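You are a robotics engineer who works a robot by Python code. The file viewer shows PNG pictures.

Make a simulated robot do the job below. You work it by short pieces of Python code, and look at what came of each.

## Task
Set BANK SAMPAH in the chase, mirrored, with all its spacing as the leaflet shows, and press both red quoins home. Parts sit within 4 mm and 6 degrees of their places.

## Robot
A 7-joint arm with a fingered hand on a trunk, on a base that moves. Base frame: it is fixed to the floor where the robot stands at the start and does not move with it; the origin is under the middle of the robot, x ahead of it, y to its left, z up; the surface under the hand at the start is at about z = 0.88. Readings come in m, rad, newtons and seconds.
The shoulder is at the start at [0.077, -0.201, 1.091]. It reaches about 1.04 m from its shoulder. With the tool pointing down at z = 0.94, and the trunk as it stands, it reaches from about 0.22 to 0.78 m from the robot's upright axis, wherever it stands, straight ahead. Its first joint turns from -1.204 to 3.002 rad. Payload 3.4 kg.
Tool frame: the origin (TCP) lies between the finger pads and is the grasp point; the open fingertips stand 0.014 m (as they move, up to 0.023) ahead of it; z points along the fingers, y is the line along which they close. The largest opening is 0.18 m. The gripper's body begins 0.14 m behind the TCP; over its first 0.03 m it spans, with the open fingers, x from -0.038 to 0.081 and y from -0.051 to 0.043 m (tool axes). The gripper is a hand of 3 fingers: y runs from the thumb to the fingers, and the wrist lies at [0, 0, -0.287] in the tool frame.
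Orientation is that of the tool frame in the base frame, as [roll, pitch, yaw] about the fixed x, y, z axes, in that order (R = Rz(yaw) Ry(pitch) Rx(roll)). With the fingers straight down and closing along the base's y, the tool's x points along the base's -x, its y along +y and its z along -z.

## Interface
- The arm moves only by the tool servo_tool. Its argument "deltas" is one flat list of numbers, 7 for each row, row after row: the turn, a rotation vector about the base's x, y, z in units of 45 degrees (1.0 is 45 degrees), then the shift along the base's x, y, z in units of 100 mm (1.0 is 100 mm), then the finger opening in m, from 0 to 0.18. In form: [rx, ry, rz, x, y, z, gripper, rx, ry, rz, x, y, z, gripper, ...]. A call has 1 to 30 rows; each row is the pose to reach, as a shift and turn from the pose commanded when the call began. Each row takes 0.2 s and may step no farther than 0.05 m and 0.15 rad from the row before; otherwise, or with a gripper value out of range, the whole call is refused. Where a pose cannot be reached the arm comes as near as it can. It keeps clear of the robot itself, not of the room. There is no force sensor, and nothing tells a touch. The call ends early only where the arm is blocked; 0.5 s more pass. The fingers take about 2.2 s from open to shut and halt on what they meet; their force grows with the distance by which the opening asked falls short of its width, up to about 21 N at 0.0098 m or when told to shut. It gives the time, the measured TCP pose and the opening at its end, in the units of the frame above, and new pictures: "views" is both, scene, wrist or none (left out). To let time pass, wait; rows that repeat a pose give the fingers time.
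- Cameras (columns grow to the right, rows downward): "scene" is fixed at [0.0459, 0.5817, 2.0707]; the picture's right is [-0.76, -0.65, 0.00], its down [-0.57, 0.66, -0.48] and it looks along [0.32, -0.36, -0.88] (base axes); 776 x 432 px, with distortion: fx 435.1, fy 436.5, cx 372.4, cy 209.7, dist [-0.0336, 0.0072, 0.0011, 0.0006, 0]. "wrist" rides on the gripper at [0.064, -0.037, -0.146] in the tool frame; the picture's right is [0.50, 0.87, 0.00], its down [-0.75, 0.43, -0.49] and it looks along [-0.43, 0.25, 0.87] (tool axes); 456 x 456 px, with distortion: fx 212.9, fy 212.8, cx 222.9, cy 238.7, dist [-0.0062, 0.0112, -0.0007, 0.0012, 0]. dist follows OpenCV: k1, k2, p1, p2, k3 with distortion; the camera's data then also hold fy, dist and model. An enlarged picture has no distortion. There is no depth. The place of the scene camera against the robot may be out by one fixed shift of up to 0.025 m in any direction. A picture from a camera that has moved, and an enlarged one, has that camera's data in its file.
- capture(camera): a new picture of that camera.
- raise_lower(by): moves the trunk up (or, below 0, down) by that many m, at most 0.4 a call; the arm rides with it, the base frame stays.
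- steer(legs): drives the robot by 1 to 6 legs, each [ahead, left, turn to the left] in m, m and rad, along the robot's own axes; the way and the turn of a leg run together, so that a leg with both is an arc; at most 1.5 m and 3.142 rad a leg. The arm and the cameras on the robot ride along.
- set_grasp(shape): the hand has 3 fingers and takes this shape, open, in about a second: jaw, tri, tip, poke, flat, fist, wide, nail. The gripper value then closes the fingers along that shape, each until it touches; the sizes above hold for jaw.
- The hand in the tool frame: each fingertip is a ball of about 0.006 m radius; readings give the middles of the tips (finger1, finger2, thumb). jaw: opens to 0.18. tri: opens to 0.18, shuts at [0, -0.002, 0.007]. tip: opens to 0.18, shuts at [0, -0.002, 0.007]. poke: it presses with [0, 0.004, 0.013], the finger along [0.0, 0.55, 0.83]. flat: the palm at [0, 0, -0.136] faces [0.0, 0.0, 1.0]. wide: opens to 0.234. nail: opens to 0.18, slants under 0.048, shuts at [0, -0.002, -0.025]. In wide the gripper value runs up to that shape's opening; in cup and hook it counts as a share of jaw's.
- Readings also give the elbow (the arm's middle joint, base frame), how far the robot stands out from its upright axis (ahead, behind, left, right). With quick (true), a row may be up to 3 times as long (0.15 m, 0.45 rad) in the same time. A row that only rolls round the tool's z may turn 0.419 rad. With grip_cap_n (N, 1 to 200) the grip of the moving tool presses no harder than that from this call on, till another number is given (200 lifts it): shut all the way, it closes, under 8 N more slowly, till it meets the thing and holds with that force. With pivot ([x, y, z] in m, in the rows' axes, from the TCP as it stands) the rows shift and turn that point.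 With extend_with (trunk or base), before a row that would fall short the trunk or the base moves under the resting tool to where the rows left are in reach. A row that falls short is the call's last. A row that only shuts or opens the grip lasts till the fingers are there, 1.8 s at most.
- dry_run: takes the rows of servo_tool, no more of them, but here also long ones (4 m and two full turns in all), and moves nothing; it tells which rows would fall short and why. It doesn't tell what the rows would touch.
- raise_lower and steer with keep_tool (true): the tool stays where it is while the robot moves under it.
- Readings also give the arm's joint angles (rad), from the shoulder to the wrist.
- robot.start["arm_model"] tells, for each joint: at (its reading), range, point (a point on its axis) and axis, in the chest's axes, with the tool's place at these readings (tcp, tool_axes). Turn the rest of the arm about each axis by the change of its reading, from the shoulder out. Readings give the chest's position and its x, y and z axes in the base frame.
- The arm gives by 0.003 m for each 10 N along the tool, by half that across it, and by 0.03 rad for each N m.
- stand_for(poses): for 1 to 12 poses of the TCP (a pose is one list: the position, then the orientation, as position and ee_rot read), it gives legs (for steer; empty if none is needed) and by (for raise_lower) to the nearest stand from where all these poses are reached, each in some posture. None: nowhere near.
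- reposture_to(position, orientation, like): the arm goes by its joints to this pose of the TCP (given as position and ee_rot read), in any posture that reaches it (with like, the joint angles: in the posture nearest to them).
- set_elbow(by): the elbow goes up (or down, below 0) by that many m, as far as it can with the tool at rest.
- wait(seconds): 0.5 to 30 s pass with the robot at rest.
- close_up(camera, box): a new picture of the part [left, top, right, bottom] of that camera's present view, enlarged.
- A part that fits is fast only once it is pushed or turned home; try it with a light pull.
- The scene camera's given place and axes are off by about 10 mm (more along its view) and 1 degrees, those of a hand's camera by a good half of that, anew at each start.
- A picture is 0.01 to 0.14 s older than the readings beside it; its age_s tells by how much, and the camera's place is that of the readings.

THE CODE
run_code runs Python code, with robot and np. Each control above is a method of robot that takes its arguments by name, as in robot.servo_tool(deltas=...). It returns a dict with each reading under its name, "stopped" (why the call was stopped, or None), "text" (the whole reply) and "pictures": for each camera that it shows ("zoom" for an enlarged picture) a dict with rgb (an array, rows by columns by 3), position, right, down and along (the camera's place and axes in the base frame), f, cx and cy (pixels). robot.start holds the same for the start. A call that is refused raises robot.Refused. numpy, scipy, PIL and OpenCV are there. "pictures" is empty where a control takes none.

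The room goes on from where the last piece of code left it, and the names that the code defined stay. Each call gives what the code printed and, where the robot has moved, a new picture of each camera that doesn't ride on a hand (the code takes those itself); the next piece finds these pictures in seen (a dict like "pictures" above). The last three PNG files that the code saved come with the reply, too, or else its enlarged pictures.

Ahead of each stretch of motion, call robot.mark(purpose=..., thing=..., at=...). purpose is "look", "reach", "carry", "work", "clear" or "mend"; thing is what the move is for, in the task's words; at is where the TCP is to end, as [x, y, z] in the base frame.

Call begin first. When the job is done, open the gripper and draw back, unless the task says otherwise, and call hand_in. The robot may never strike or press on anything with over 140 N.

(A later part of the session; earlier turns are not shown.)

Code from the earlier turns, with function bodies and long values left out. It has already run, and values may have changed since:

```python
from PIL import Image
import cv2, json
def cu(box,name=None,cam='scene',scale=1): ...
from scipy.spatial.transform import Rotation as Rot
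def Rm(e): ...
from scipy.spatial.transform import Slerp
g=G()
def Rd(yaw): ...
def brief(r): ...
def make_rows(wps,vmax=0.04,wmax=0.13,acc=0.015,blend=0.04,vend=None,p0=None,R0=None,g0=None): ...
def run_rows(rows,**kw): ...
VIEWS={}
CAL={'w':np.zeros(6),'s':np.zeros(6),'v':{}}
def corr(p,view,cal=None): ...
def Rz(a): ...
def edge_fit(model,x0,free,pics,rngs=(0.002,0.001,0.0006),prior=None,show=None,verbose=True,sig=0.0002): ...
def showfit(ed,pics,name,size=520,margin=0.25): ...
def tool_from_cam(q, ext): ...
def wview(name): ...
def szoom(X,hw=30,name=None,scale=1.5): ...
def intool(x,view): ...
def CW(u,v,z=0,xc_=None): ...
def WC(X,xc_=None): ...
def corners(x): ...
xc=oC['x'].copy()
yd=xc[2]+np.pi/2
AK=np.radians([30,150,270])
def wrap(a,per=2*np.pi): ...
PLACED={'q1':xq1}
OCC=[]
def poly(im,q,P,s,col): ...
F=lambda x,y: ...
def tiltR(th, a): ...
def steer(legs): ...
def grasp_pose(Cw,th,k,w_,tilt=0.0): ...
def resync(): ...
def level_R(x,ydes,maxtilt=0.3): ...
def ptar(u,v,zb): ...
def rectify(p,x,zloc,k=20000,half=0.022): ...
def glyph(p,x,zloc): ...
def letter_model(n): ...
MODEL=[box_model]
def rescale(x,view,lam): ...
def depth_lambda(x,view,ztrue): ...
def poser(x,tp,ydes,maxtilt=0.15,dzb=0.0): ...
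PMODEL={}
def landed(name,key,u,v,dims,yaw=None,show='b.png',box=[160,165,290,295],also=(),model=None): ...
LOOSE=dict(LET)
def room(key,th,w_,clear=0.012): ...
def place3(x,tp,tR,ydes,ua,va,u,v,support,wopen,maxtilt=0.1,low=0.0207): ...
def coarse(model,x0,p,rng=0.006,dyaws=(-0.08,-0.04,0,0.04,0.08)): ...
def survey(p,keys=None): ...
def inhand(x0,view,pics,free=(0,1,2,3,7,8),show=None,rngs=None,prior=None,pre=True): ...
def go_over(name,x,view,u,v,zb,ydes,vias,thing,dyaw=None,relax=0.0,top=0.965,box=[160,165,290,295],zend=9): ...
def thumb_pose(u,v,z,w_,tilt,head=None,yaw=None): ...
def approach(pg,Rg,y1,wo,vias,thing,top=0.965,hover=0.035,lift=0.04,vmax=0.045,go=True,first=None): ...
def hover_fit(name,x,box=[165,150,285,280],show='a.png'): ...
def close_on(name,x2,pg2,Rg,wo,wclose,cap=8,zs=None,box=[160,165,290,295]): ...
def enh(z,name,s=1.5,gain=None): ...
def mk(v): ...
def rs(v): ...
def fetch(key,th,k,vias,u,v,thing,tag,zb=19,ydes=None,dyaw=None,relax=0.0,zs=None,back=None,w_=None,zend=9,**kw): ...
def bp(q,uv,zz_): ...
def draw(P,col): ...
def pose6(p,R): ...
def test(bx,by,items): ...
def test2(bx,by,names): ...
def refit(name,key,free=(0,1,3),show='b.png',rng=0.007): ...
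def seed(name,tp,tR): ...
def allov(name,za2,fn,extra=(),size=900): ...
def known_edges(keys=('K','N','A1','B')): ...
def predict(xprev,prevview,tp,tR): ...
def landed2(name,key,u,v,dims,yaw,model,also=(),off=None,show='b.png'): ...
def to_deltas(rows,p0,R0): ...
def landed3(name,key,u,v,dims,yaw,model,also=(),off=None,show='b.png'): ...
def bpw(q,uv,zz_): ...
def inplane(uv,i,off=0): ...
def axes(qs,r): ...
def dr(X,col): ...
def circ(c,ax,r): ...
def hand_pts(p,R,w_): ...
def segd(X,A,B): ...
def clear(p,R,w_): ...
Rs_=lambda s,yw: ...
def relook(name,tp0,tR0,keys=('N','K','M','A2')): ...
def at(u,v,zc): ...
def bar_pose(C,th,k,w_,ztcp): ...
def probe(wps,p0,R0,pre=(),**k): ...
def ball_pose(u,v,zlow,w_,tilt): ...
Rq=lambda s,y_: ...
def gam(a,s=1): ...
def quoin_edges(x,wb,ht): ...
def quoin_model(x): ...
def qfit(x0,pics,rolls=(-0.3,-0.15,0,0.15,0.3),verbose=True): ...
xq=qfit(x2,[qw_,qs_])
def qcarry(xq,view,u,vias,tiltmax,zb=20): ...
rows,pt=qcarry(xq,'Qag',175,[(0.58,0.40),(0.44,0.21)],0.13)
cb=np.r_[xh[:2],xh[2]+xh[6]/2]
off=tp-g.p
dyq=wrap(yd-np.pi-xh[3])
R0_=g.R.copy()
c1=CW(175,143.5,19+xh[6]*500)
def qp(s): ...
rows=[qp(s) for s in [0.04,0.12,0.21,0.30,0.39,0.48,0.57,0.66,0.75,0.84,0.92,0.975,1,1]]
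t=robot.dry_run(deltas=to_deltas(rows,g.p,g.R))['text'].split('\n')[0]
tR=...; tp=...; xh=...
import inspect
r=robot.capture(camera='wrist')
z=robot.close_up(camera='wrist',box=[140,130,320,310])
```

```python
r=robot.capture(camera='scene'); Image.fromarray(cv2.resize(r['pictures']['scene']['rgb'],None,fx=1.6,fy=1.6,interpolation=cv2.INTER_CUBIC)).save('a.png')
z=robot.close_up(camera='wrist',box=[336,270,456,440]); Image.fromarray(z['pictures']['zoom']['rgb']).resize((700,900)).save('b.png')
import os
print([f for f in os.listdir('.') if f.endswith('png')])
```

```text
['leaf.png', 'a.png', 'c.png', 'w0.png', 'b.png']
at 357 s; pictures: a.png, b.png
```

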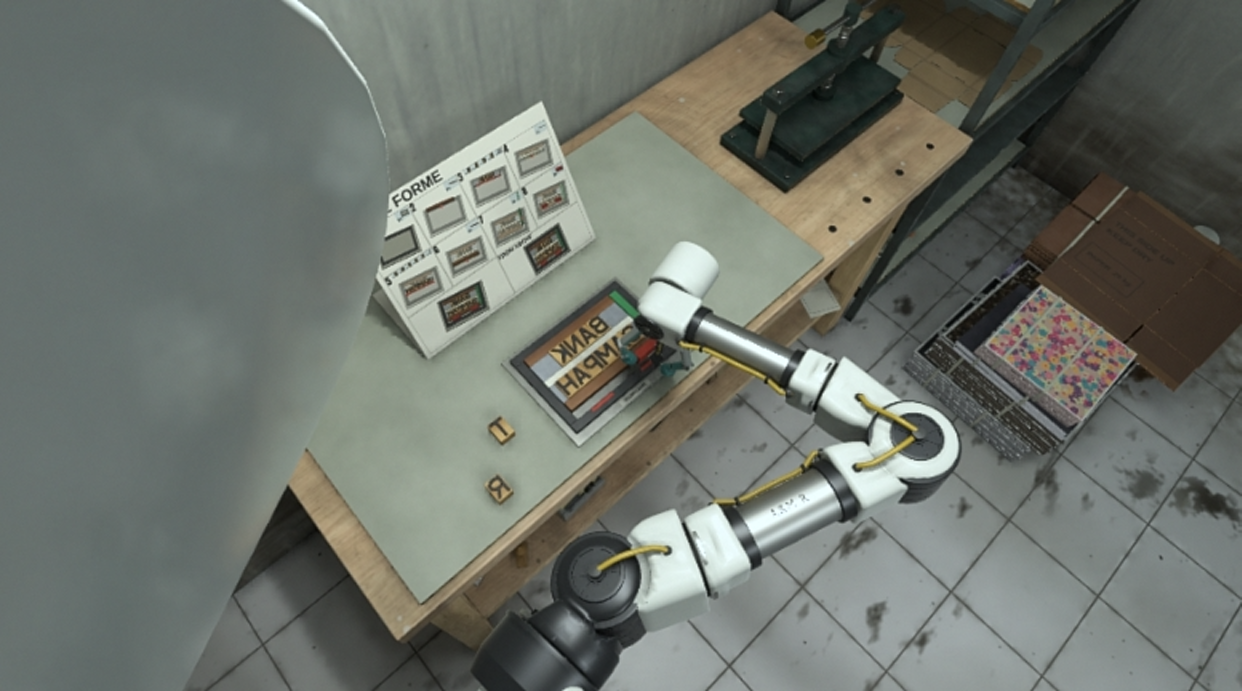

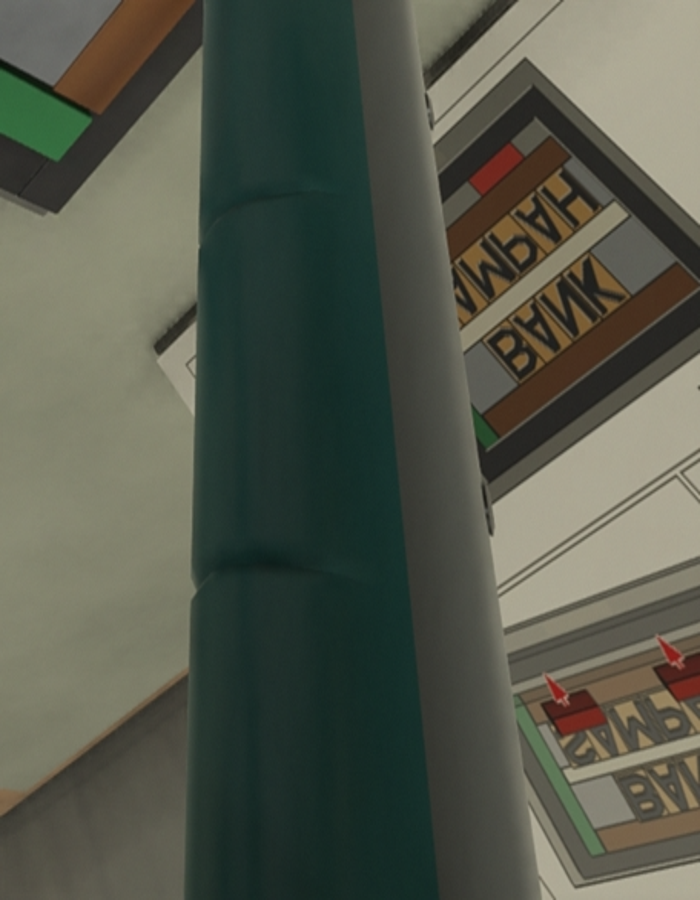

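```python
f=poser(xh,tp,yd-np.pi,maxtilt=0.02)
print('yd',yd, 'rot change',Rot.from_matrix(f(175,143.5,0)[1]@g.R.T).as_rotvec())
for zb in (19,10,2,0):
    p_,R_,gr=f(175,143.5,zb)
    off_=tp-g.p
    print(zb,p_,[np.round(WC(p_+off_+R_@(np.array(t)+[0,0,0.0065])),1) for t in g.last['fingertips']])
print(WC(xh[:3]),xc)
rows=[f(175,143.3,15),f(175,143.5,10),f(175,143.5,6),f(175,143.5,3),f(175,143.5,1.5),f(175,143.5,1.5)]
print(robot.dry_run(deltas=to_deltas(rows,g.p,g.R))['text'])
```

```text
yd 1.4361635116733218 rot change [ 0.0102  0.0172 -0.0092]
19 [0.3363 0.0589 0.9434] [array([147.2, 140.7,  34.3]), array([202.9, 140.2,  34.7]), array([175.5, 187.1,  28.8])]
10 [0.3363 0.0589 0.9344] [array([147.2, 140.7,  25.3]), array([202.9, 140.2,  25.7]), array([175.5, 187.1,  19.8])]
2 [0.3363 0.0589 0.9264] [array([147.2, 140.7,  17.3]), array([202.9, 140.2,  17.7]), array([175.5, 187.1,  11.8])]
0 [0.3363 0.0589 0.9244] [array([147.2, 140.7,  15.3]), array([202.9, 140.2,  15.7]), array([175.5, 187.1,   9.8])]
[174.4033 142.731   19.5429] [ 0.4247  0.1086 -0.1346  0.9071  0.8964  0.1526  0.2296  0.0176]
every row is in reach
fingertips at the last pose, as now bent (base frame): [[0.356, 0.085, 0.921], [0.349, 0.03, 0.921], [0.306, 0.064, 0.916]]
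at 357 s; pictures: scene
```

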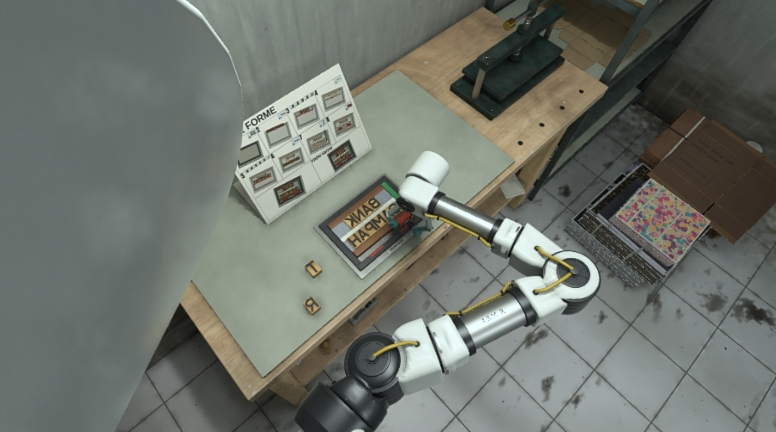

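```python
rows=[f(174.8,143.3,17),f(175,143.7,12.5),f(175,143.8,8),f(175,143.8,5),f(175,143.8,4),f(175,143.8,4)]
robot.mark(purpose='carry',thing='red quoin',at=list(map(float,rows[-1][0])))
p_prev=g.p.copy(); R_prev=g.R.copy(); tp_prev,tR_prev=tp.copy(),tR.copy(); xh_prev=xh.copy()
r=run_rows(rows); brief(r)
tp0=tp_prev+(g.p-p_prev); tR0=g.R@R_prev.T@tR_prev
tp,tR=relook('Qb1',tp0,tR0,keys=('N','K','M','A2'))
xp=predict(xh_prev,'Qai',tp,tR); print('pred',WC(xp[:3]),xp[3],xp[7:])
z=cu([165,150,285,280],cam='wrist'); pic=corr(z,'Qb1')
xh=edge_fit(quoin_model,xp,(0,1,2,3,7,8),[pic],rngs=(0.002,0.001,0.0006),prior=[.01,.01,.003,.1,.3,.1],verbose=False); print('fit',WC(xh[:3]),xh[3],xh[7:])
showfit(quoin_model(xh),[pic],'a.png',size=600,margin=0.7)
Image.fromarray(z['rgb']).save('b.png')
```

```text
t 358.0 pos [0.3363, 0.0599, 0.9267] rot [3.033, -0.004, 1.436] w 0.0506 stop None
 tips [[0.0279, 0.0156, 0.0073], [-0.0278, 0.0162, 0.0069], [-0.0005, -0.0311, 0.0076]] q [1.347, 2.126, -1.464, 2.234, 1.576, -1.283, 0.255] base [0.0801, 0.6744, 0.001] elbow [-0.0534, 0.1304, 1.2796]
Qb1 n 570 med 0.19 [ 0.0012 -0.0005  0.0005 -0.      0.004  -0.0007] tcp [0.3361 0.0594 0.9271] -cmd [ 0.0001  0.0005 -0.0013] [0.0046 0.0011 0.0036]
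pred [175.249  143.1776   3.5285] -1.7035024281072466 [ 0.0147 -0.0054]
fit [175.2377 142.6826   1.5365] -1.6943013757808834 [-0.0145  0.0218]
at 358 s; pictures: scene, a.png, b.png
```

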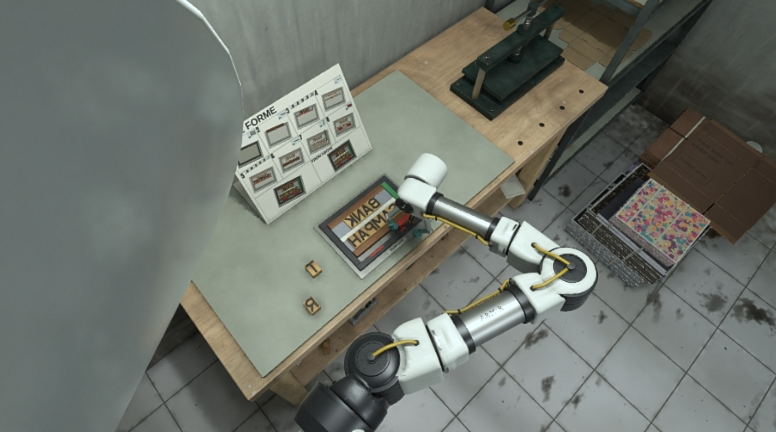

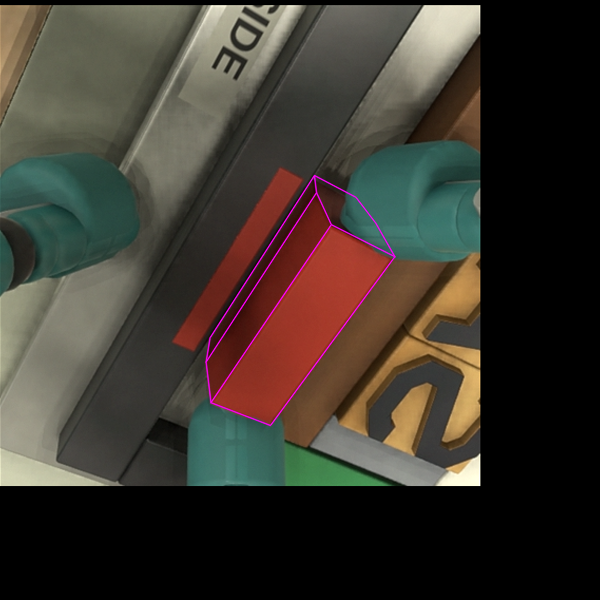

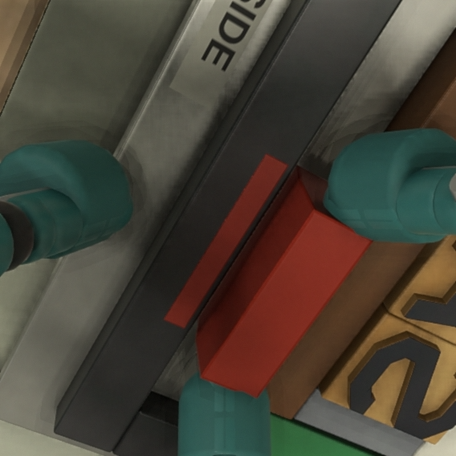

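```python
p0=g.p.copy(); R0=g.R.copy(); w0=g.grip
def opn(w_,dz=0): 
    return (p0-R0@np.array([0,(w_-w0)/4,0])*np.array([1,1,0])+[0,0,dz],R0,w_)
rows=[opn(0.056),opn(0.062),opn(0.068),opn(0.070),opn(0.070,0.003),opn(0.070,0.010),opn(0.070,0.019),opn(0.070,0.024),opn(0.070,0.025)]
print([np.round(r_[0]-p0,4) for r_ in rows])
robot.mark(purpose='clear',thing='red quoin',at=list(map(float,rows[-1][0])))
tp_prev,tR_prev=tp.copy(),tR.copy()
r=run_rows(rows,grip_cap_n=8); brief(r)
tp,tR=relook('Qb2',tp_prev+(g.p-p0),tR_prev,keys=('N','K','M','A2'))
z=cu([165,150,285,280],cam='wrist'); pic=corr(z,'Qb2')
x0=np.r_[CW(175.2,143,1),xh[3],xh[4:7],0,0]
xq=qfit(x0,[pic],rolls=(-0.15,0,0.15)); print('fit',WC(xq[:3]),xq[3],xq[7:])
showfit(quoin_model(xq),[pic],'a.png',size=600,margin=0.7)
Image.fromarray(z['rgb']).save('b.png')
```

```text
[array([-0.0013,  0.0002,  0.    ]), array([-0.0028,  0.0004,  0.    ]), array([-0.0043,  0.0006,  0.    ]), array([-0.0048,  0.0007,  0.    ]), array([-0.0048,  0.0007,  0.003 ]), array([-0.0048,  0.0007,  0.01  ]), array([-0.0048,  0.0007,  0.019 ]), array([-0.0048,  0.0007,  0.024 ]), array([-0.0048,  0.0007,  0.025 ])]
t 360.7 pos [0.33, 0.0605, 0.9523] rot [3.033, -0.004, 1.436] w 0.0688 stop None
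 tips [[0.0349, 0.0211, 0.0085], [-0.0345, 0.0216, 0.0074], [-0.0003, -0.0416, 0.0065]] q [1.37, 2.147, -1.405, 2.244, 1.621, -1.349, 0.243] base [0.0801, 0.6744, 0.001] elbow [-0.0631, 0.1343, 1.2801]
Qb2 n 571 med 0.19 [ 0.0007 -0.0018 -0.0005 -0.0019  0.0032 -0.001 ] tcp [0.3307 0.0604 0.9524] -cmd [-0.0005  0.0008 -0.001 ] [0.0029 0.0005 0.0033]
-0.15 140 [ 0.3495  0.0578  0.8978 -1.711   0.05    0.016   0.0279 -0.0634 -0.0398]
0 153 [ 0.3512  0.0568  0.8962 -1.704   0.05    0.016   0.0279 -0.0029 -0.0015]
0.15 149 [ 0.3512  0.0568  0.8962 -1.7043  0.05    0.016   0.0279 -0.003  -0.0019]
fit [176.0087 142.1669  -0.1233] -1.7040284738651899 [-0.0029 -0.0015]
at 361 s; pictures: scene, a.png, b.png
```

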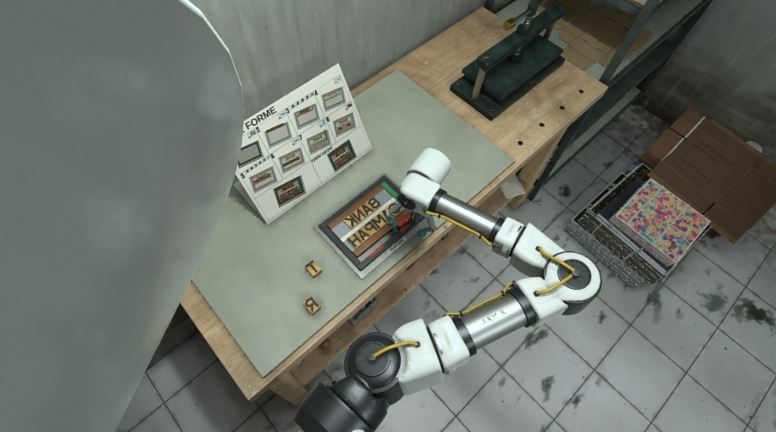

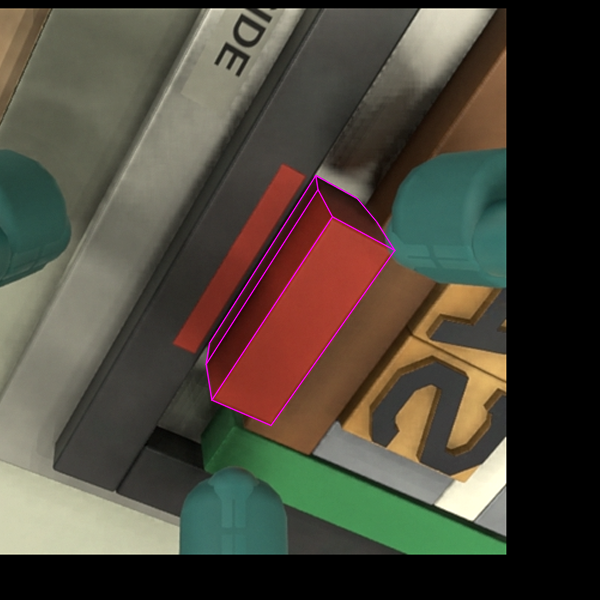

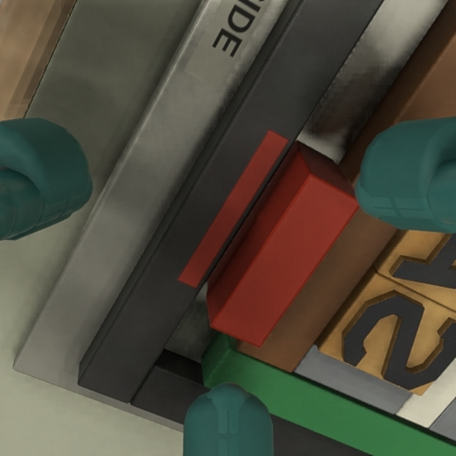

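```python
g.off=tp-g.p; print(g.off)
Rp=Rd(yd)
def press_pose(u,v,zlow,w_=0.0,R=None):
    R=Rp if R is None else R
    return (CW(u,v,zlow+6)-R@np.array([0,-0.0015,0.0138])-g.off,R,w_)
uq,vq=WC(xq[:3])[:2]
pa=press_pose(uq,vq+0.5,36); pb=press_pose(uq,vq+0.5,28); pc=press_pose(uq,vq+0.5,28-11)
print(g.p,pa[0],pb[0],pc[0])
S_=Slerp([0,1],Rot.from_matrix(np.array([g.R,Rp])))
rows=[(g.p+(pa[0]-g.p)*s,S_(s).as_matrix(),0.0) for s in (0.1,0.35,0.65,0.9,1.0)]
rows+=[press_pose(uq,vq+0.5,z_) for z_ in (34,31,28,25.5,23,21,19,17,17,17)]
print(robot.dry_run(deltas=to_deltas(rows,g.p,g.R))['text'])
robot.mark(purpose='work',thing='red quoin',at=list(map(float,pb[0])))
r=run_rows(rows,grip_cap_n=20); brief(r); print('short of aim',np.array(r['position'])-g.p)
V=wview('Qb3'); z=cu([165,150,285,280],cam='wrist'); Image.fromarray(z['rgb']).save('b.png')
zs=szoom(CW(175,143,10),hw=30,name='a.png')
```

```text
[-0.0005  0.0008 -0.001 ]
[0.3313 0.0596 0.9534] [0.3527 0.0558 0.9531] [0.3527 0.0558 0.9451] [0.3527 0.0558 0.9341]
every row is in reach
fingertips at the last pose, as now bent (base frame): [[0.378, 0.089, 0.926], [0.368, 0.019, 0.927], [0.311, 0.062, 0.927]]
!! stopped None 0.008913918153315286 time_s: 363.8
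position: [0.351, 0.0584, 0.9425]
ee_rot: [-3.136, -0.001, 1.435]
grip_width: 0.0017
shape: tip
fingertips: [[0.0023, 0.0014, 0.0067], [-0.0057, 0.0018, 0.0068], [-0.0002, -0.0077, 0.0065]]
joint angles: [1.306, 2.002, -1.365, 2.135, 1.637, -1.443, 0.276]
elbow: [-0.0084, 0.1062, 1.2775]
joints allow a turn about the tool's z of: [2.618, -3.142]
trunk travel left (down, up): [-0.337, 0.205]
robot x, y, heading: [0.08, 0.6745, 0.001]
stands out: [0.315, 0.283, 0.261, 0.675]
chest position: [0.0941, 0.6701, 1.2298]
chest axes: [[0.999, -0.0003, -0.0438], [0.0005, 1.0, 0.003], [0.0438, -0.0031, 0.999]]
t 363.8 pos [0.351, 0.0584, 0.9425] rot [-3.136, -0.001, 1.435] w 0.0017 stop None
 tips [[0.0023, 0.0014, 0.0067], [-0.0057, 0.0018, 0.0068], [-0.0002, -0.0077, 0.0065]] q [1.306, 2.002, -1.365, 2.135, 1.637, -1.443, 0.276] base [0.08, 0.6745, 0.001] elbow [-0.0084, 0.1062, 1.2775]
short of aim [-0.0017  0.0026  0.0084]
at 364 s; pictures: scene, b.png, a.png
```

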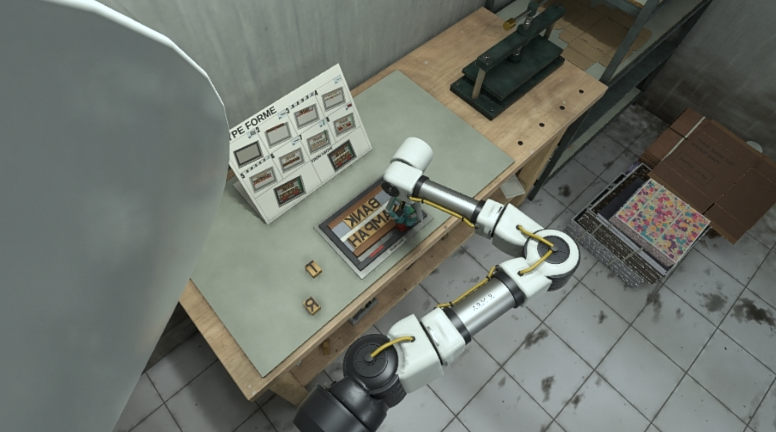

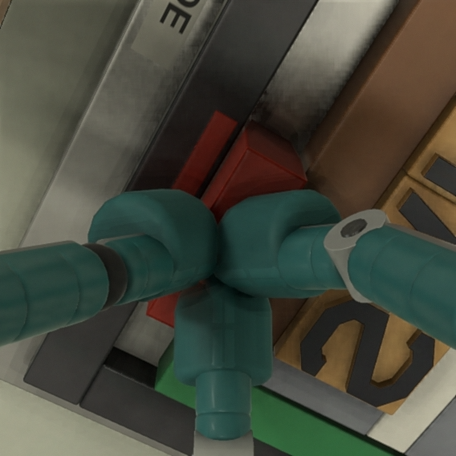

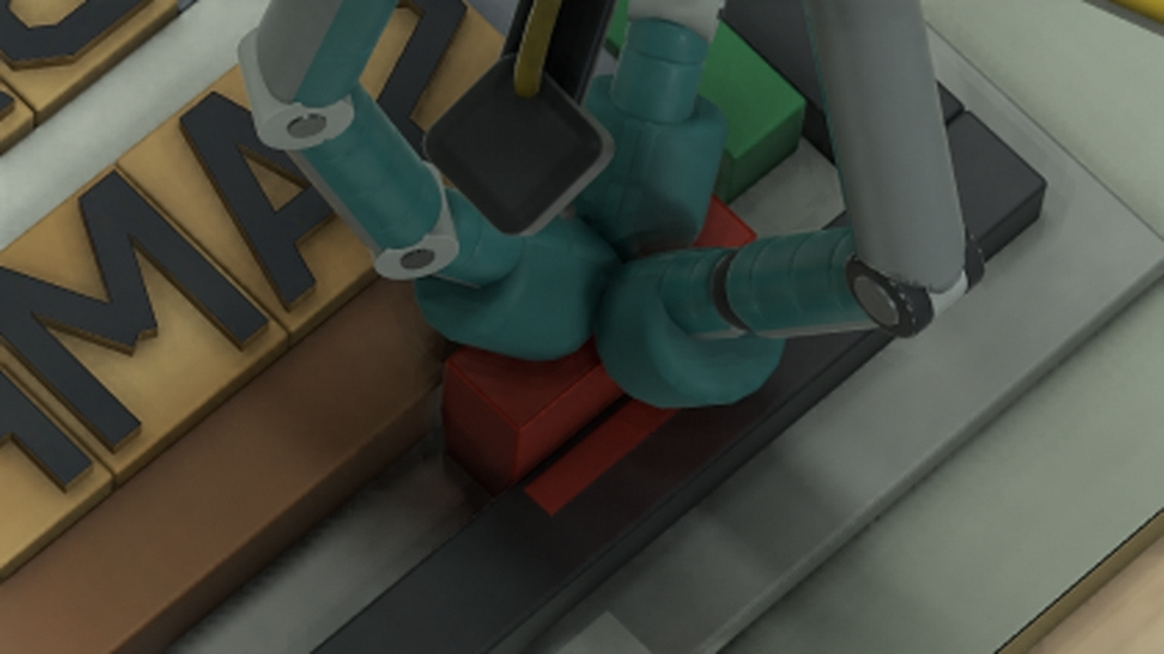

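```python
PLACED['Q2']=np.r_[xq[:7]]; PMODEL['Q2']=lambda x:quoin_model(np.r_[x[:7],0,0])
tp,tR=relook('Qb3',np.array(g.last['position'])+[0.0007,0,0],Rm(g.last['ee_rot']),keys=('N','K','M','A2'))
z=cu([185,150,265,230],cam='wrist'); pic=corr(z,'Qb3')
showfit(quoin_model(xq),[pic],'a.png',size=800,margin=0.3)
zs=szoom(CW(160,143,15),hw=20); showfit(quoin_model(xq),[corr(zs,'S')],'b.png',size=800,margin=0.3)
```

```text
Qb3 n 554 med 0.26 [ 0.0016 -0.0009  0.0002  0.0003  0.0038 -0.0035] tcp [0.3516 0.0578 0.9415] -cmd [-0.0011  0.0019  0.0073] [0.0002 0.0027 0.0039]
at 364 s; pictures: a.png, b.png
```

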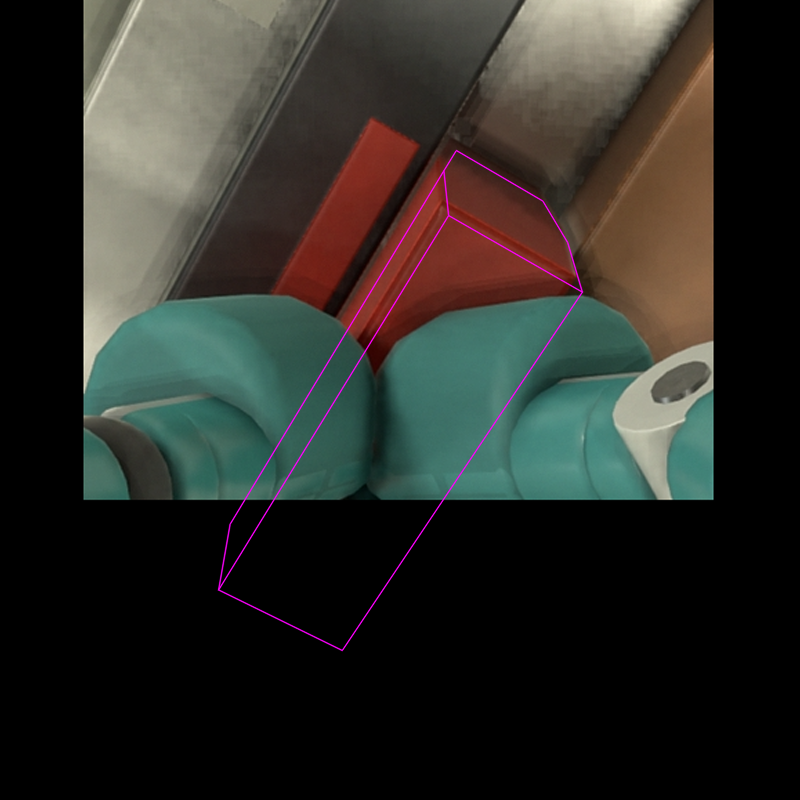

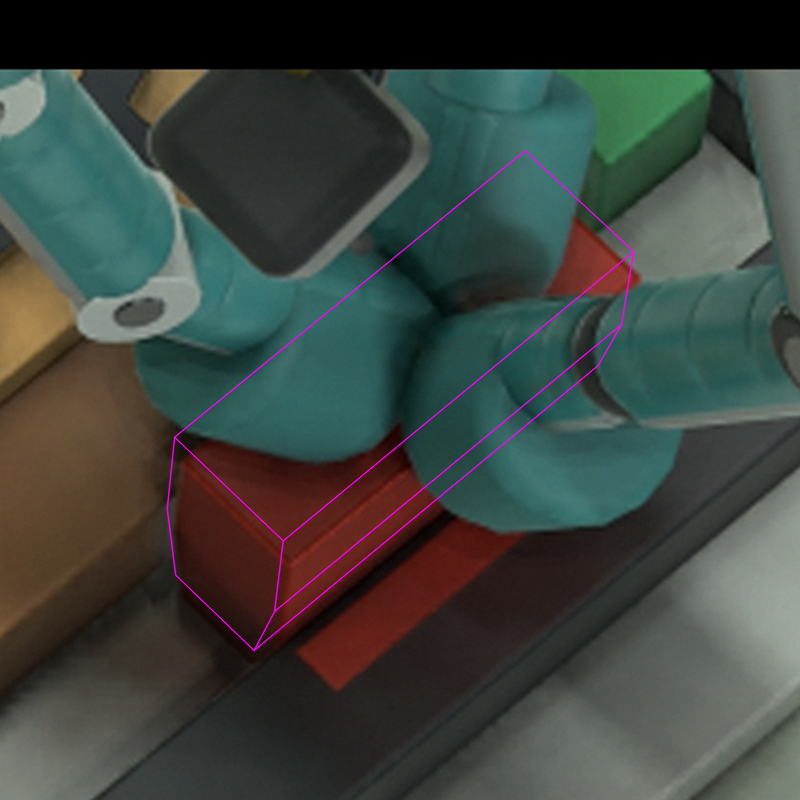

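```python
pics=[corr(z,'Qb3'),corr(zs,'S')]
for pp in (pics[:1],pics[1:],pics):
    x_=edge_fit(quoin_model,np.r_[CW(175.3,143.3,0),xq[3:7],0,0],(0,1,2,3) if len(pp)>1 else (0,1,3),pp,rngs=(0.0015,0.001,0.0006),prior=[.01,.01,.003,.1] if len(pp)>1 else [.01,.01,.1],verbose=False); print(WC(x_[:3]),x_[3]-yd+np.pi)
showfit(quoin_model(x_),[pics[0]],'a.png',size=700,margin=0.3); showfit(quoin_model(x_),[pics[1]],'b.png',size=700,margin=0.3)
```

```text
[174.7859 144.0194   0.    ] 0.004374826565200607
[174.5418 145.3134   0.    ] -0.018781445999090263
[175.482  143.5796  -2.2248] 0.014113292401677136
at 364 s; pictures: a.png, b.png
```

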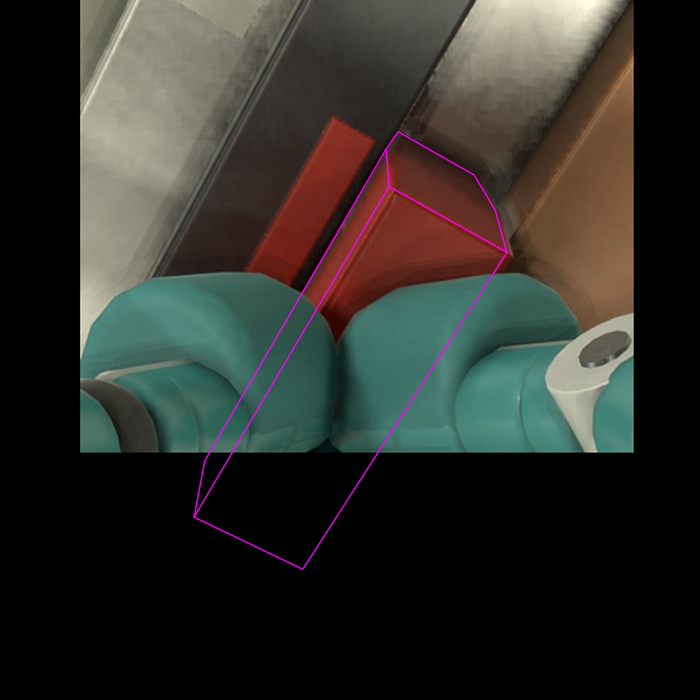

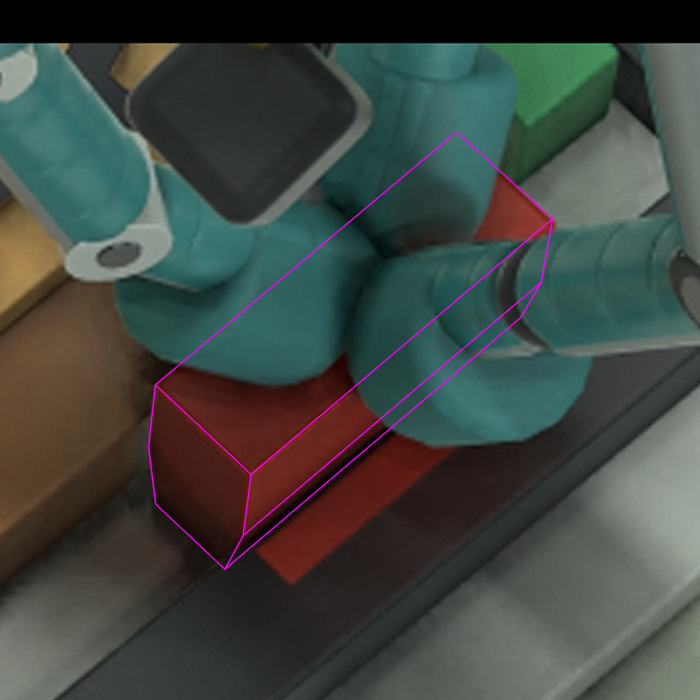

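```python
def end_pose(u,v,zc,w_,wgrip=0.0555,R=None):
    R=Rp if R is None else R
    rc=(w_+0.012)/2
    return (CW(u,v,zc)-R@np.array([0,rc*0.5,0.0138])-g.off,R,w_)
pe=end_pose(175.2,143.8,43,0.070)
rows=[press_pose(uq,vq+0.5,z_) for z_ in (21,27,33)]
p1=rows[-1][0]
rows+=[(p1+(pe[0]-p1)*s,Rp,0.070*min(1,s*1.1)) for s in (0.15,0.4,0.65,0.9,1.0)]
robot.mark(purpose='reach',thing='red quoin',at=list(map(float,end_pose(175.2,143.8,22,0.055)[0])))
r=run_rows(rows,grip_cap_n=3); brief(r)
tp,tR=relook('Qb4',g.p+g.off,Rm(g.last['ee_rot']),keys=('N','K','M','A2'))
z=cu([165,150,285,280],cam='wrist'); pic=corr(z,'Qb4'); zs=szoom(CW(175,143,15),hw=24); pics=[pic,corr(zs,'S')]
for pp in (pics[:1],pics):
    x_=edge_fit(quoin_model,np.r_[CW(175.3,143.5,-1),xq[3:7],0,0],(0,1,2,3),pp,rngs=(0.002,0.001,0.0006),prior=[.01,.01,.003,.1],verbose=False); print(WC(x_[:3]),x_[3]-yd+np.pi)
showfit(quoin_model(x_),[pics[0]],'a.png',size=700,margin=0.3); showfit(quoin_model(x_),[pics[1]],'b.png',size=700,margin=0.3)
```

```text
t 366.0 pos [0.3295, 0.0602, 0.955] rot [-3.136, -0.001, 1.434] w 0.0685 stop None
 tips [[0.0349, 0.0198, 0.0079], [-0.0349, 0.0198, 0.0085], [-0.0008, -0.0407, 0.007]] q [1.337, 2.066, -1.36, 2.187, 1.653, -1.473, 0.267] base [0.08, 0.6745, 0.001] elbow [-0.032, 0.1209, 1.2809]
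Qb4 n 575 med 0.22 [ 0.0015 -0.0001  0.0002 -0.001   0.0013 -0.0014] tcp [0.3299 0.0603 0.9541] -cmd [ 0.0001  0.0005 -0.0001] [0.0007 0.0037 0.0006]
[175.0849 143.2217  -1.1426] -0.005451652797312079
[175.0111 143.8249  -0.9386] 0.017641811475737512
at 366 s; pictures: scene, a.png, b.png
```

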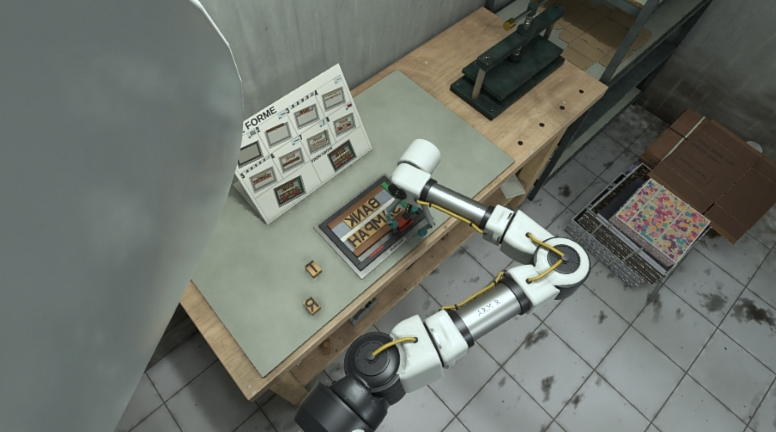

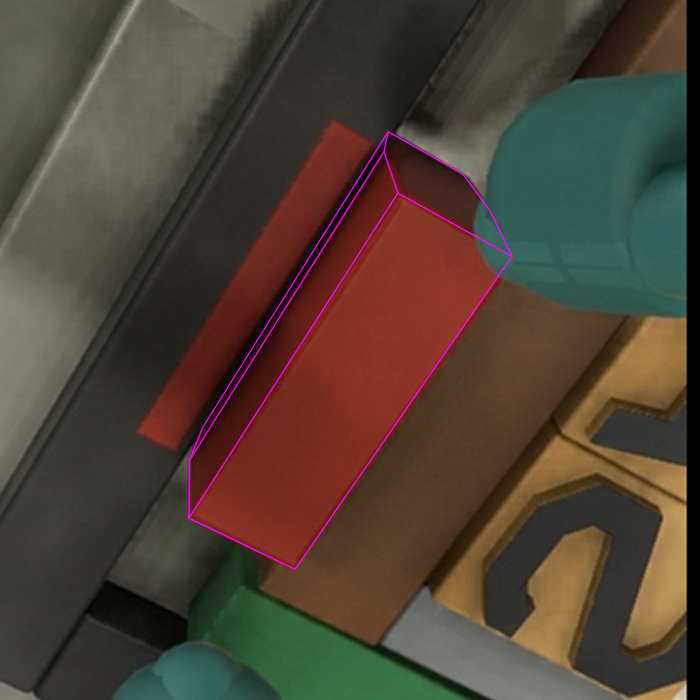

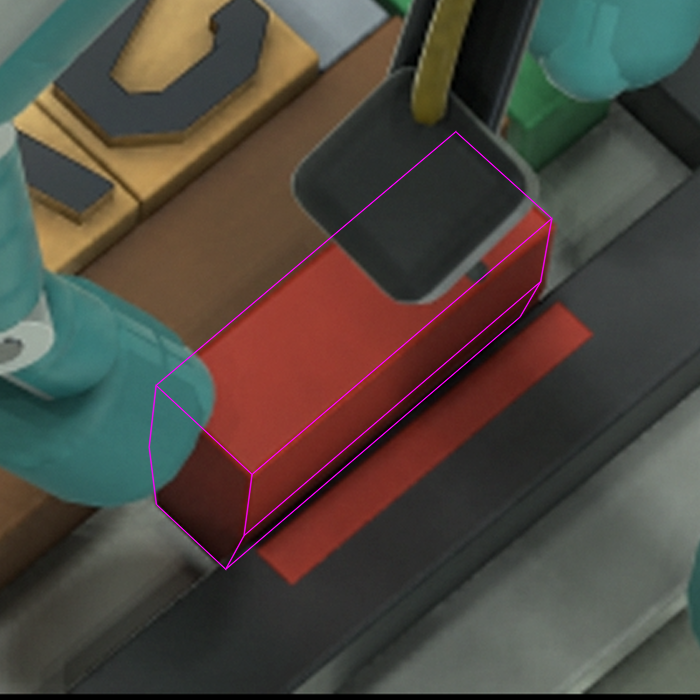

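```python
g.off=0.5*(g.off+(tp-g.p)); xq2=x_.copy()
wg=0.0565
def ep(zc,w_): return end_pose(175.1,143.9,zc,w_)
rows=[ep(40,0.070),ep(33,0.070),ep(26,0.069),ep(23,0.066),ep(22.5,0.061)]
pg_=end_pose(175.1,143.9,22.5,0.058)[0]
rows+=[(pg_,Rp,0.0555)]*3
robot.mark(purpose='work',thing='red quoin',at=list(map(float,pg_+[0,0,0.005])))
r=run_rows(rows,grip_cap_n=2.5); brief(r); z0_=r['position'][2]
zs0=szoom(CW(175,143,15),hw=24)
r=run_rows([(pg_+[0,0,d],Rp,0.0555) for d in (0.001,0.003,0.0045,0.0045)]); brief(r); print('rise',r['position'][2]-z0_)
tp,tR=relook('Qb5',g.p+g.off,Rm(g.last['ee_rot']),keys=('N','K','M','A2'))
z=cu([165,150,285,280],cam='wrist'); pic=corr(z,'Qb5'); zs=szoom(CW(175,143,15),hw=24); pics=[pic,corr(zs,'S')]
showfit(quoin_model(xq2),[pics[0]],'a.png',size=700,margin=0.3); showfit(quoin_model(xq2),[pics[1]],'b.png',size=700,margin=0.3)
```

```text
t 368.5 pos [0.3318, 0.0625, 0.9311] rot [-3.136, -0.002, 1.435] w 0.0566 stop None
 tips [[0.0305, 0.0176, 0.0079], [-0.0297, 0.0176, 0.0069], [0.0001, -0.0339, 0.0077]] q [1.316, 2.053, -1.408, 2.185, 1.62, -1.414, 0.274] base [0.0801, 0.6745, 0.001] elbow [-0.0283, 0.1183, 1.2775]
t 369.5 pos [0.3335, 0.0612, 0.9385] rot [-3.136, -0.001, 1.435] w 0.0563 stop None
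 tips [[0.0303, 0.0161, 0.0071], [-0.0297, 0.0176, 0.0069], [0.0001, -0.0339, 0.0077]] q [1.318, 2.054, -1.395, 2.187, 1.627, -1.424, 0.276] base [0.08, 0.6744, 0.001] elbow [-0.0272, 0.1178, 1.2813]
rise 0.007399999999999962
Qb5 n 568 med 0.20 [ 0.0004 -0.0004  0.0008 -0.0015  0.0043 -0.0007] tcp [0.3331 0.0612 0.9366] -cmd [ 0.0007  0.0016 -0.0011] [0.0014 0.0035 0.0014]
at 370 s; pictures: scene, a.png, b.png
```

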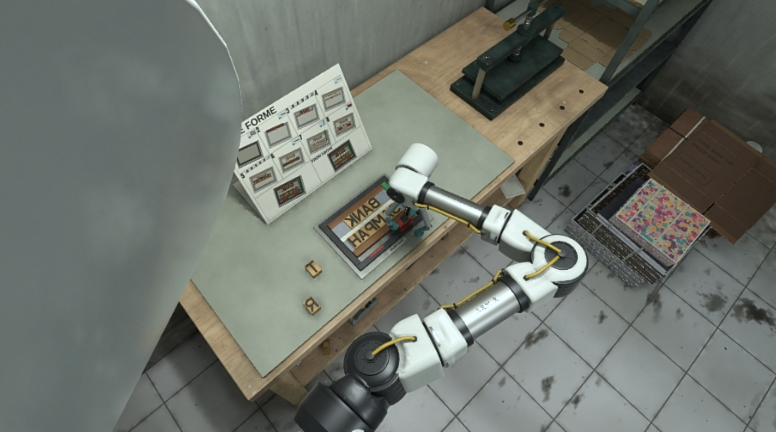

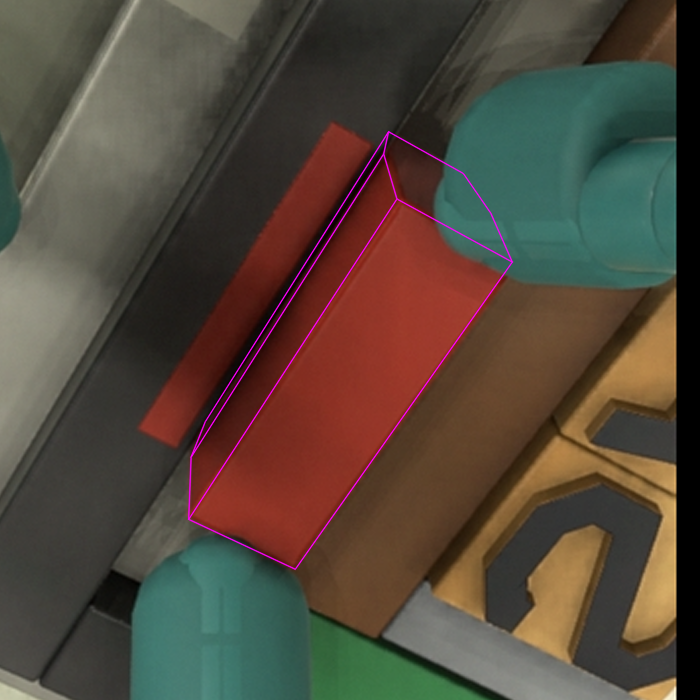

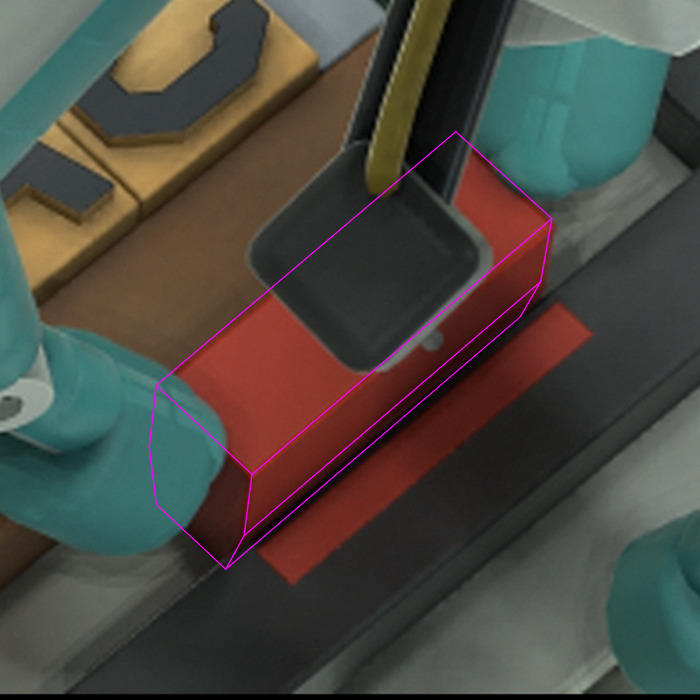

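```python
pg2=end_pose(175.1,143.7,21.5,0.0535)[0]
rows=[(pg_+[0,0,0.002],Rp,0.0555),(0.5*(pg_+pg2),Rp,0.0555),(pg2,Rp,0.0555),(pg2,Rp,0.0505),(pg2,Rp,0.0505),(pg2,Rp,0.0505)]
robot.mark(purpose='work',thing='red quoin',at=list(map(float,pg2+[0,0,0.004])))
r=run_rows(rows,grip_cap_n=4); brief(r); z0_=r['position'][2]; print(np.array(r['position'])-g.p)
r=run_rows([(pg2+[0,0,d],Rp,0.0505) for d in (0.001,0.0025,0.004,0.004)]); brief(r); print('rise',r['position'][2]-z0_,np.array(r['position'])-g.p)
tp,tR=relook('Qb6',g.p+g.off,Rm(g.last['ee_rot']),keys=('N','K','M','A2'))
z=cu([165,150,285,280],cam='wrist'); pic=corr(z,'Qb6'); zs=szoom(CW(175,143,15),hw=24); pics=[pic,corr(zs,'S')]
showfit(quoin_model(xq2),[pics[0]],'a.png',size=700,margin=0.3); showfit(quoin_model(xq2),[pics[1]],'b.png',size=700,margin=0.3)
```

```text
t 371.7 pos [0.332, 0.0611, 0.9332] rot [-3.136, -0.002, 1.435] w 0.0527 stop None
 tips [[0.0301, 0.0162, 0.0081], [-0.0291, 0.0162, 0.0068], [-0.0001, -0.0307, 0.0077]] q [1.332, 2.049, -1.417, 2.182, 1.618, -1.421, 0.274] base [0.0801, 0.6744, 0.001] elbow [-0.027, 0.1188, 1.2753]
[-0.0018  0.0017  0.001 ]
t 372.9 pos [0.334, 0.0615, 0.9351] rot [-3.132, -0.001, 1.435] w 0.052 stop None
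 tips [[0.0301, 0.0162, 0.0081], [-0.0288, 0.0161, 0.0082], [-0.0001, -0.0307, 0.0077]] q [1.33, 2.049, -1.41, 2.182, 1.621, -1.429, 0.274] base [0.0801, 0.6745, 0.001] elbow [-0.0313, 0.1195, 1.2763]
rise 0.0019000000000000128 [ 0.0002  0.0021 -0.0011]
Qb6 n 561 med 0.21 [ 0.0016  0.0003  0.0007 -0.0003  0.0043 -0.0001] tcp [0.334  0.0608 0.9335] -cmd [ 0.0002  0.0014 -0.0027] [0.003  0.0059 0.002 ]
at 373 s; pictures: scene, a.png, b.png
```

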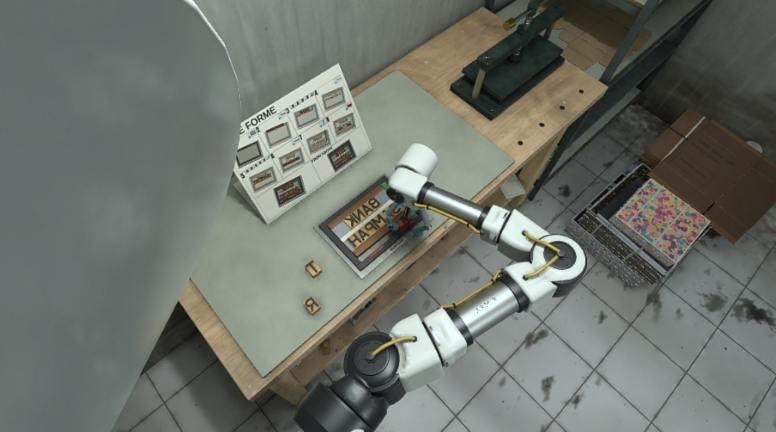

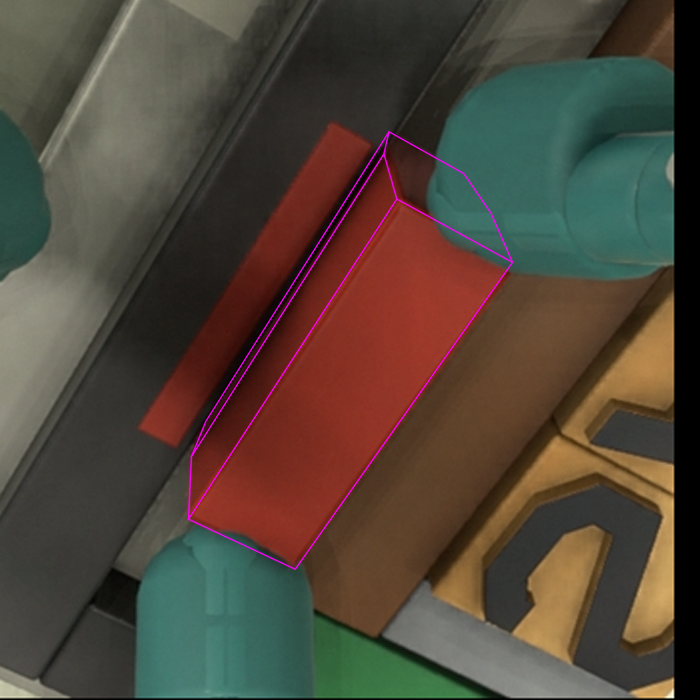

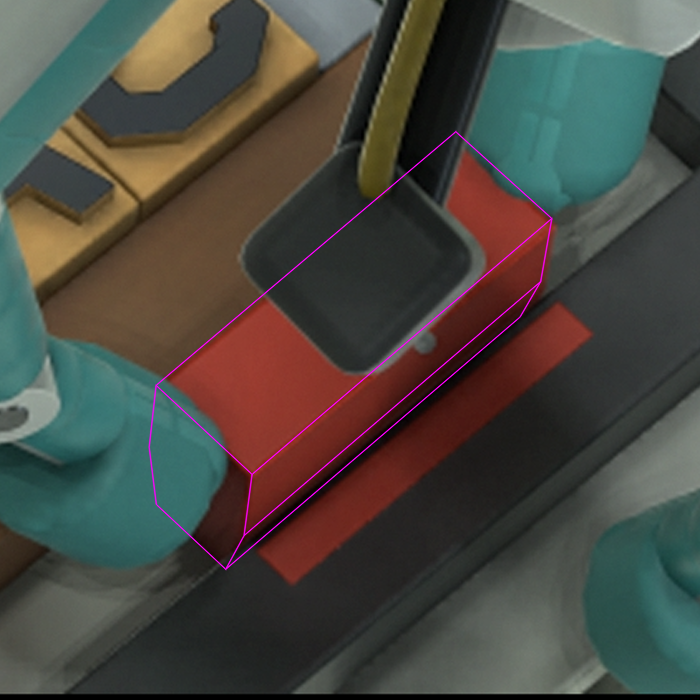

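```python
PLACED['Q2']=np.r_[CW(175.05,143.5,-0.9),xq2[3],xq2[4:7]]
x1=np.array(LOOSE['Q1']); print(x1,AK)
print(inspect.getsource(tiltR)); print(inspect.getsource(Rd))
th=2.70
print('th options',wrap(x1[3]+np.pi/2),wrap(x1[3]-np.pi/2))
for tilt in (0,0.05,0.1,-0.05,-0.1):
    pg,Rg,wc=grasp_pose(np.r_[x1[:2],x1[2]+x1[6]-0.0065],wrap(x1[3]-np.pi/2),2,0.05,tilt)
    wr=pg+Rg@[0,0,-0.287]
    print(tilt,pg,Rot.from_matrix(Rg).as_euler('xyz'),wc,'wrist dist',np.linalg.norm(wr-[0.111,0.469,1.225]))
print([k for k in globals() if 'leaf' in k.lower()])
zs=szoom(x1[:3],hw=60,name='a.png',scale=1)
```

```text
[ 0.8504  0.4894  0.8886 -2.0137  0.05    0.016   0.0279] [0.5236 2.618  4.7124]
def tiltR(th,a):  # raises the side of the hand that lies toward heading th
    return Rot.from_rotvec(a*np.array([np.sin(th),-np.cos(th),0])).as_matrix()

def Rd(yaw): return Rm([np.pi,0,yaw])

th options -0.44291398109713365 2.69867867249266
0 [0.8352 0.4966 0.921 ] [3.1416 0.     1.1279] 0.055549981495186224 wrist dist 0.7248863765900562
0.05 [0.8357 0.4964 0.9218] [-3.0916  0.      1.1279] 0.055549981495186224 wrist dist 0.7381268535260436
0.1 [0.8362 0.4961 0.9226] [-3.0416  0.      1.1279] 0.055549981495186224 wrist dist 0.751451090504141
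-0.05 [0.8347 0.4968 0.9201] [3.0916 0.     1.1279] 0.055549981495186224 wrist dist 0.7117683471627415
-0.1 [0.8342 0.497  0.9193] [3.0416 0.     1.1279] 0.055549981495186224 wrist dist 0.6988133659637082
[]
at 373 s; pictures: a.png
```

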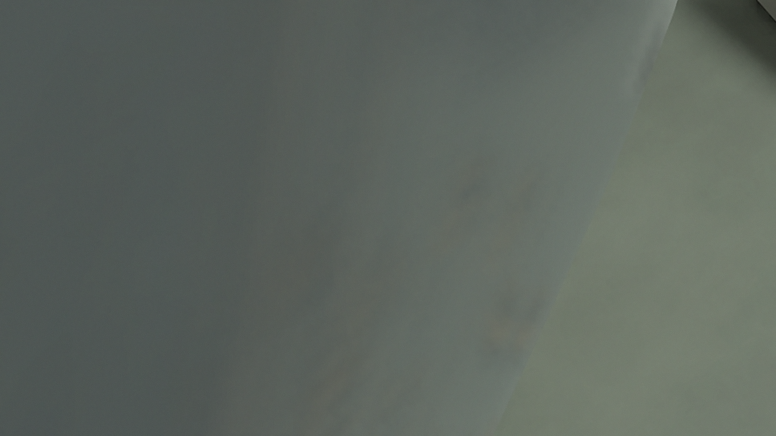

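```python
th=wrap(x1[3]-np.pi/2); wo=0.070
pg,Rg,wc=grasp_pose(np.r_[x1[:2],x1[2]+x1[6]-0.0065],th,2,0.05,0.0)
pre=[(g.p.copy(),Rp,0.062),(g.p+[0,0,0.001],Rp,wo)]
S_=Slerp([0,1],Rot.from_matrix(np.array([Rp,Rg])))
wps=[(np.r_[g.p[:2],0.972],None,None,0.025),([0.57,0.40,0.975],S_(0.55).as_matrix(),wo),([0.73,0.46,0.972],S_(0.85).as_matrix(),wo),(np.r_[pg[:2],0.970],Rg,wo),(pg+[0,0,0.035],Rg,wo,0.015)]
rows=make_rows(wps,vmax=0.045,wmax=0.14,p0=pre[-1][0],R0=Rp,g0=wo); rows=pre+rows+[rows[-1]]
print(len(rows))
t=robot.dry_run(deltas=to_deltas(rows[:29]+[(pg,Rg,wo)],g.p,g.R))['text']; print(t)
if 'every row' in t:
    robot.mark(purpose='reach',thing='second red quoin',at=list(map(float,pg)))
    r=run_rows(rows,grip_cap_n=8); g.yaw=1.128; brief(r)
    MODEL[0]=quoin_model
    V=wview('Qc0'); z=cu([165,150,285,280],cam='wrist'); Image.fromarray(cv2.resize(V['rgb'],(912,912),interpolation=cv2.INTER_CUBIC)).save('b.png')
    showfit(quoin_model(np.r_[x1,0,0]),[corr(z,'Qc0')],'a.png',size=600,margin=0.7)
```

```text
23
every row is in reach
fingertips at the last pose, as now bent (base frame): [[0.862, 0.518, 0.913], [0.837, 0.464, 0.913], [0.807, 0.511, 0.914]]
t 378.9 pos [0.8343, 0.4983, 0.9544] rot [-3.135, -0.001, 1.125] w 0.0696 stop None
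 tips [[0.0361, 0.0207, 0.0074], [-0.0364, 0.0214, 0.007], [0.0, -0.0406, 0.0072]] q [1.522, 0.332, -1.314, 0.976, 1.37, -1.707, 1.065] base [0.0801, 0.6744, 0.001] elbow [0.4859, 0.377, 1.2056]
at 379 s; pictures: scene, b.png, a.png
```

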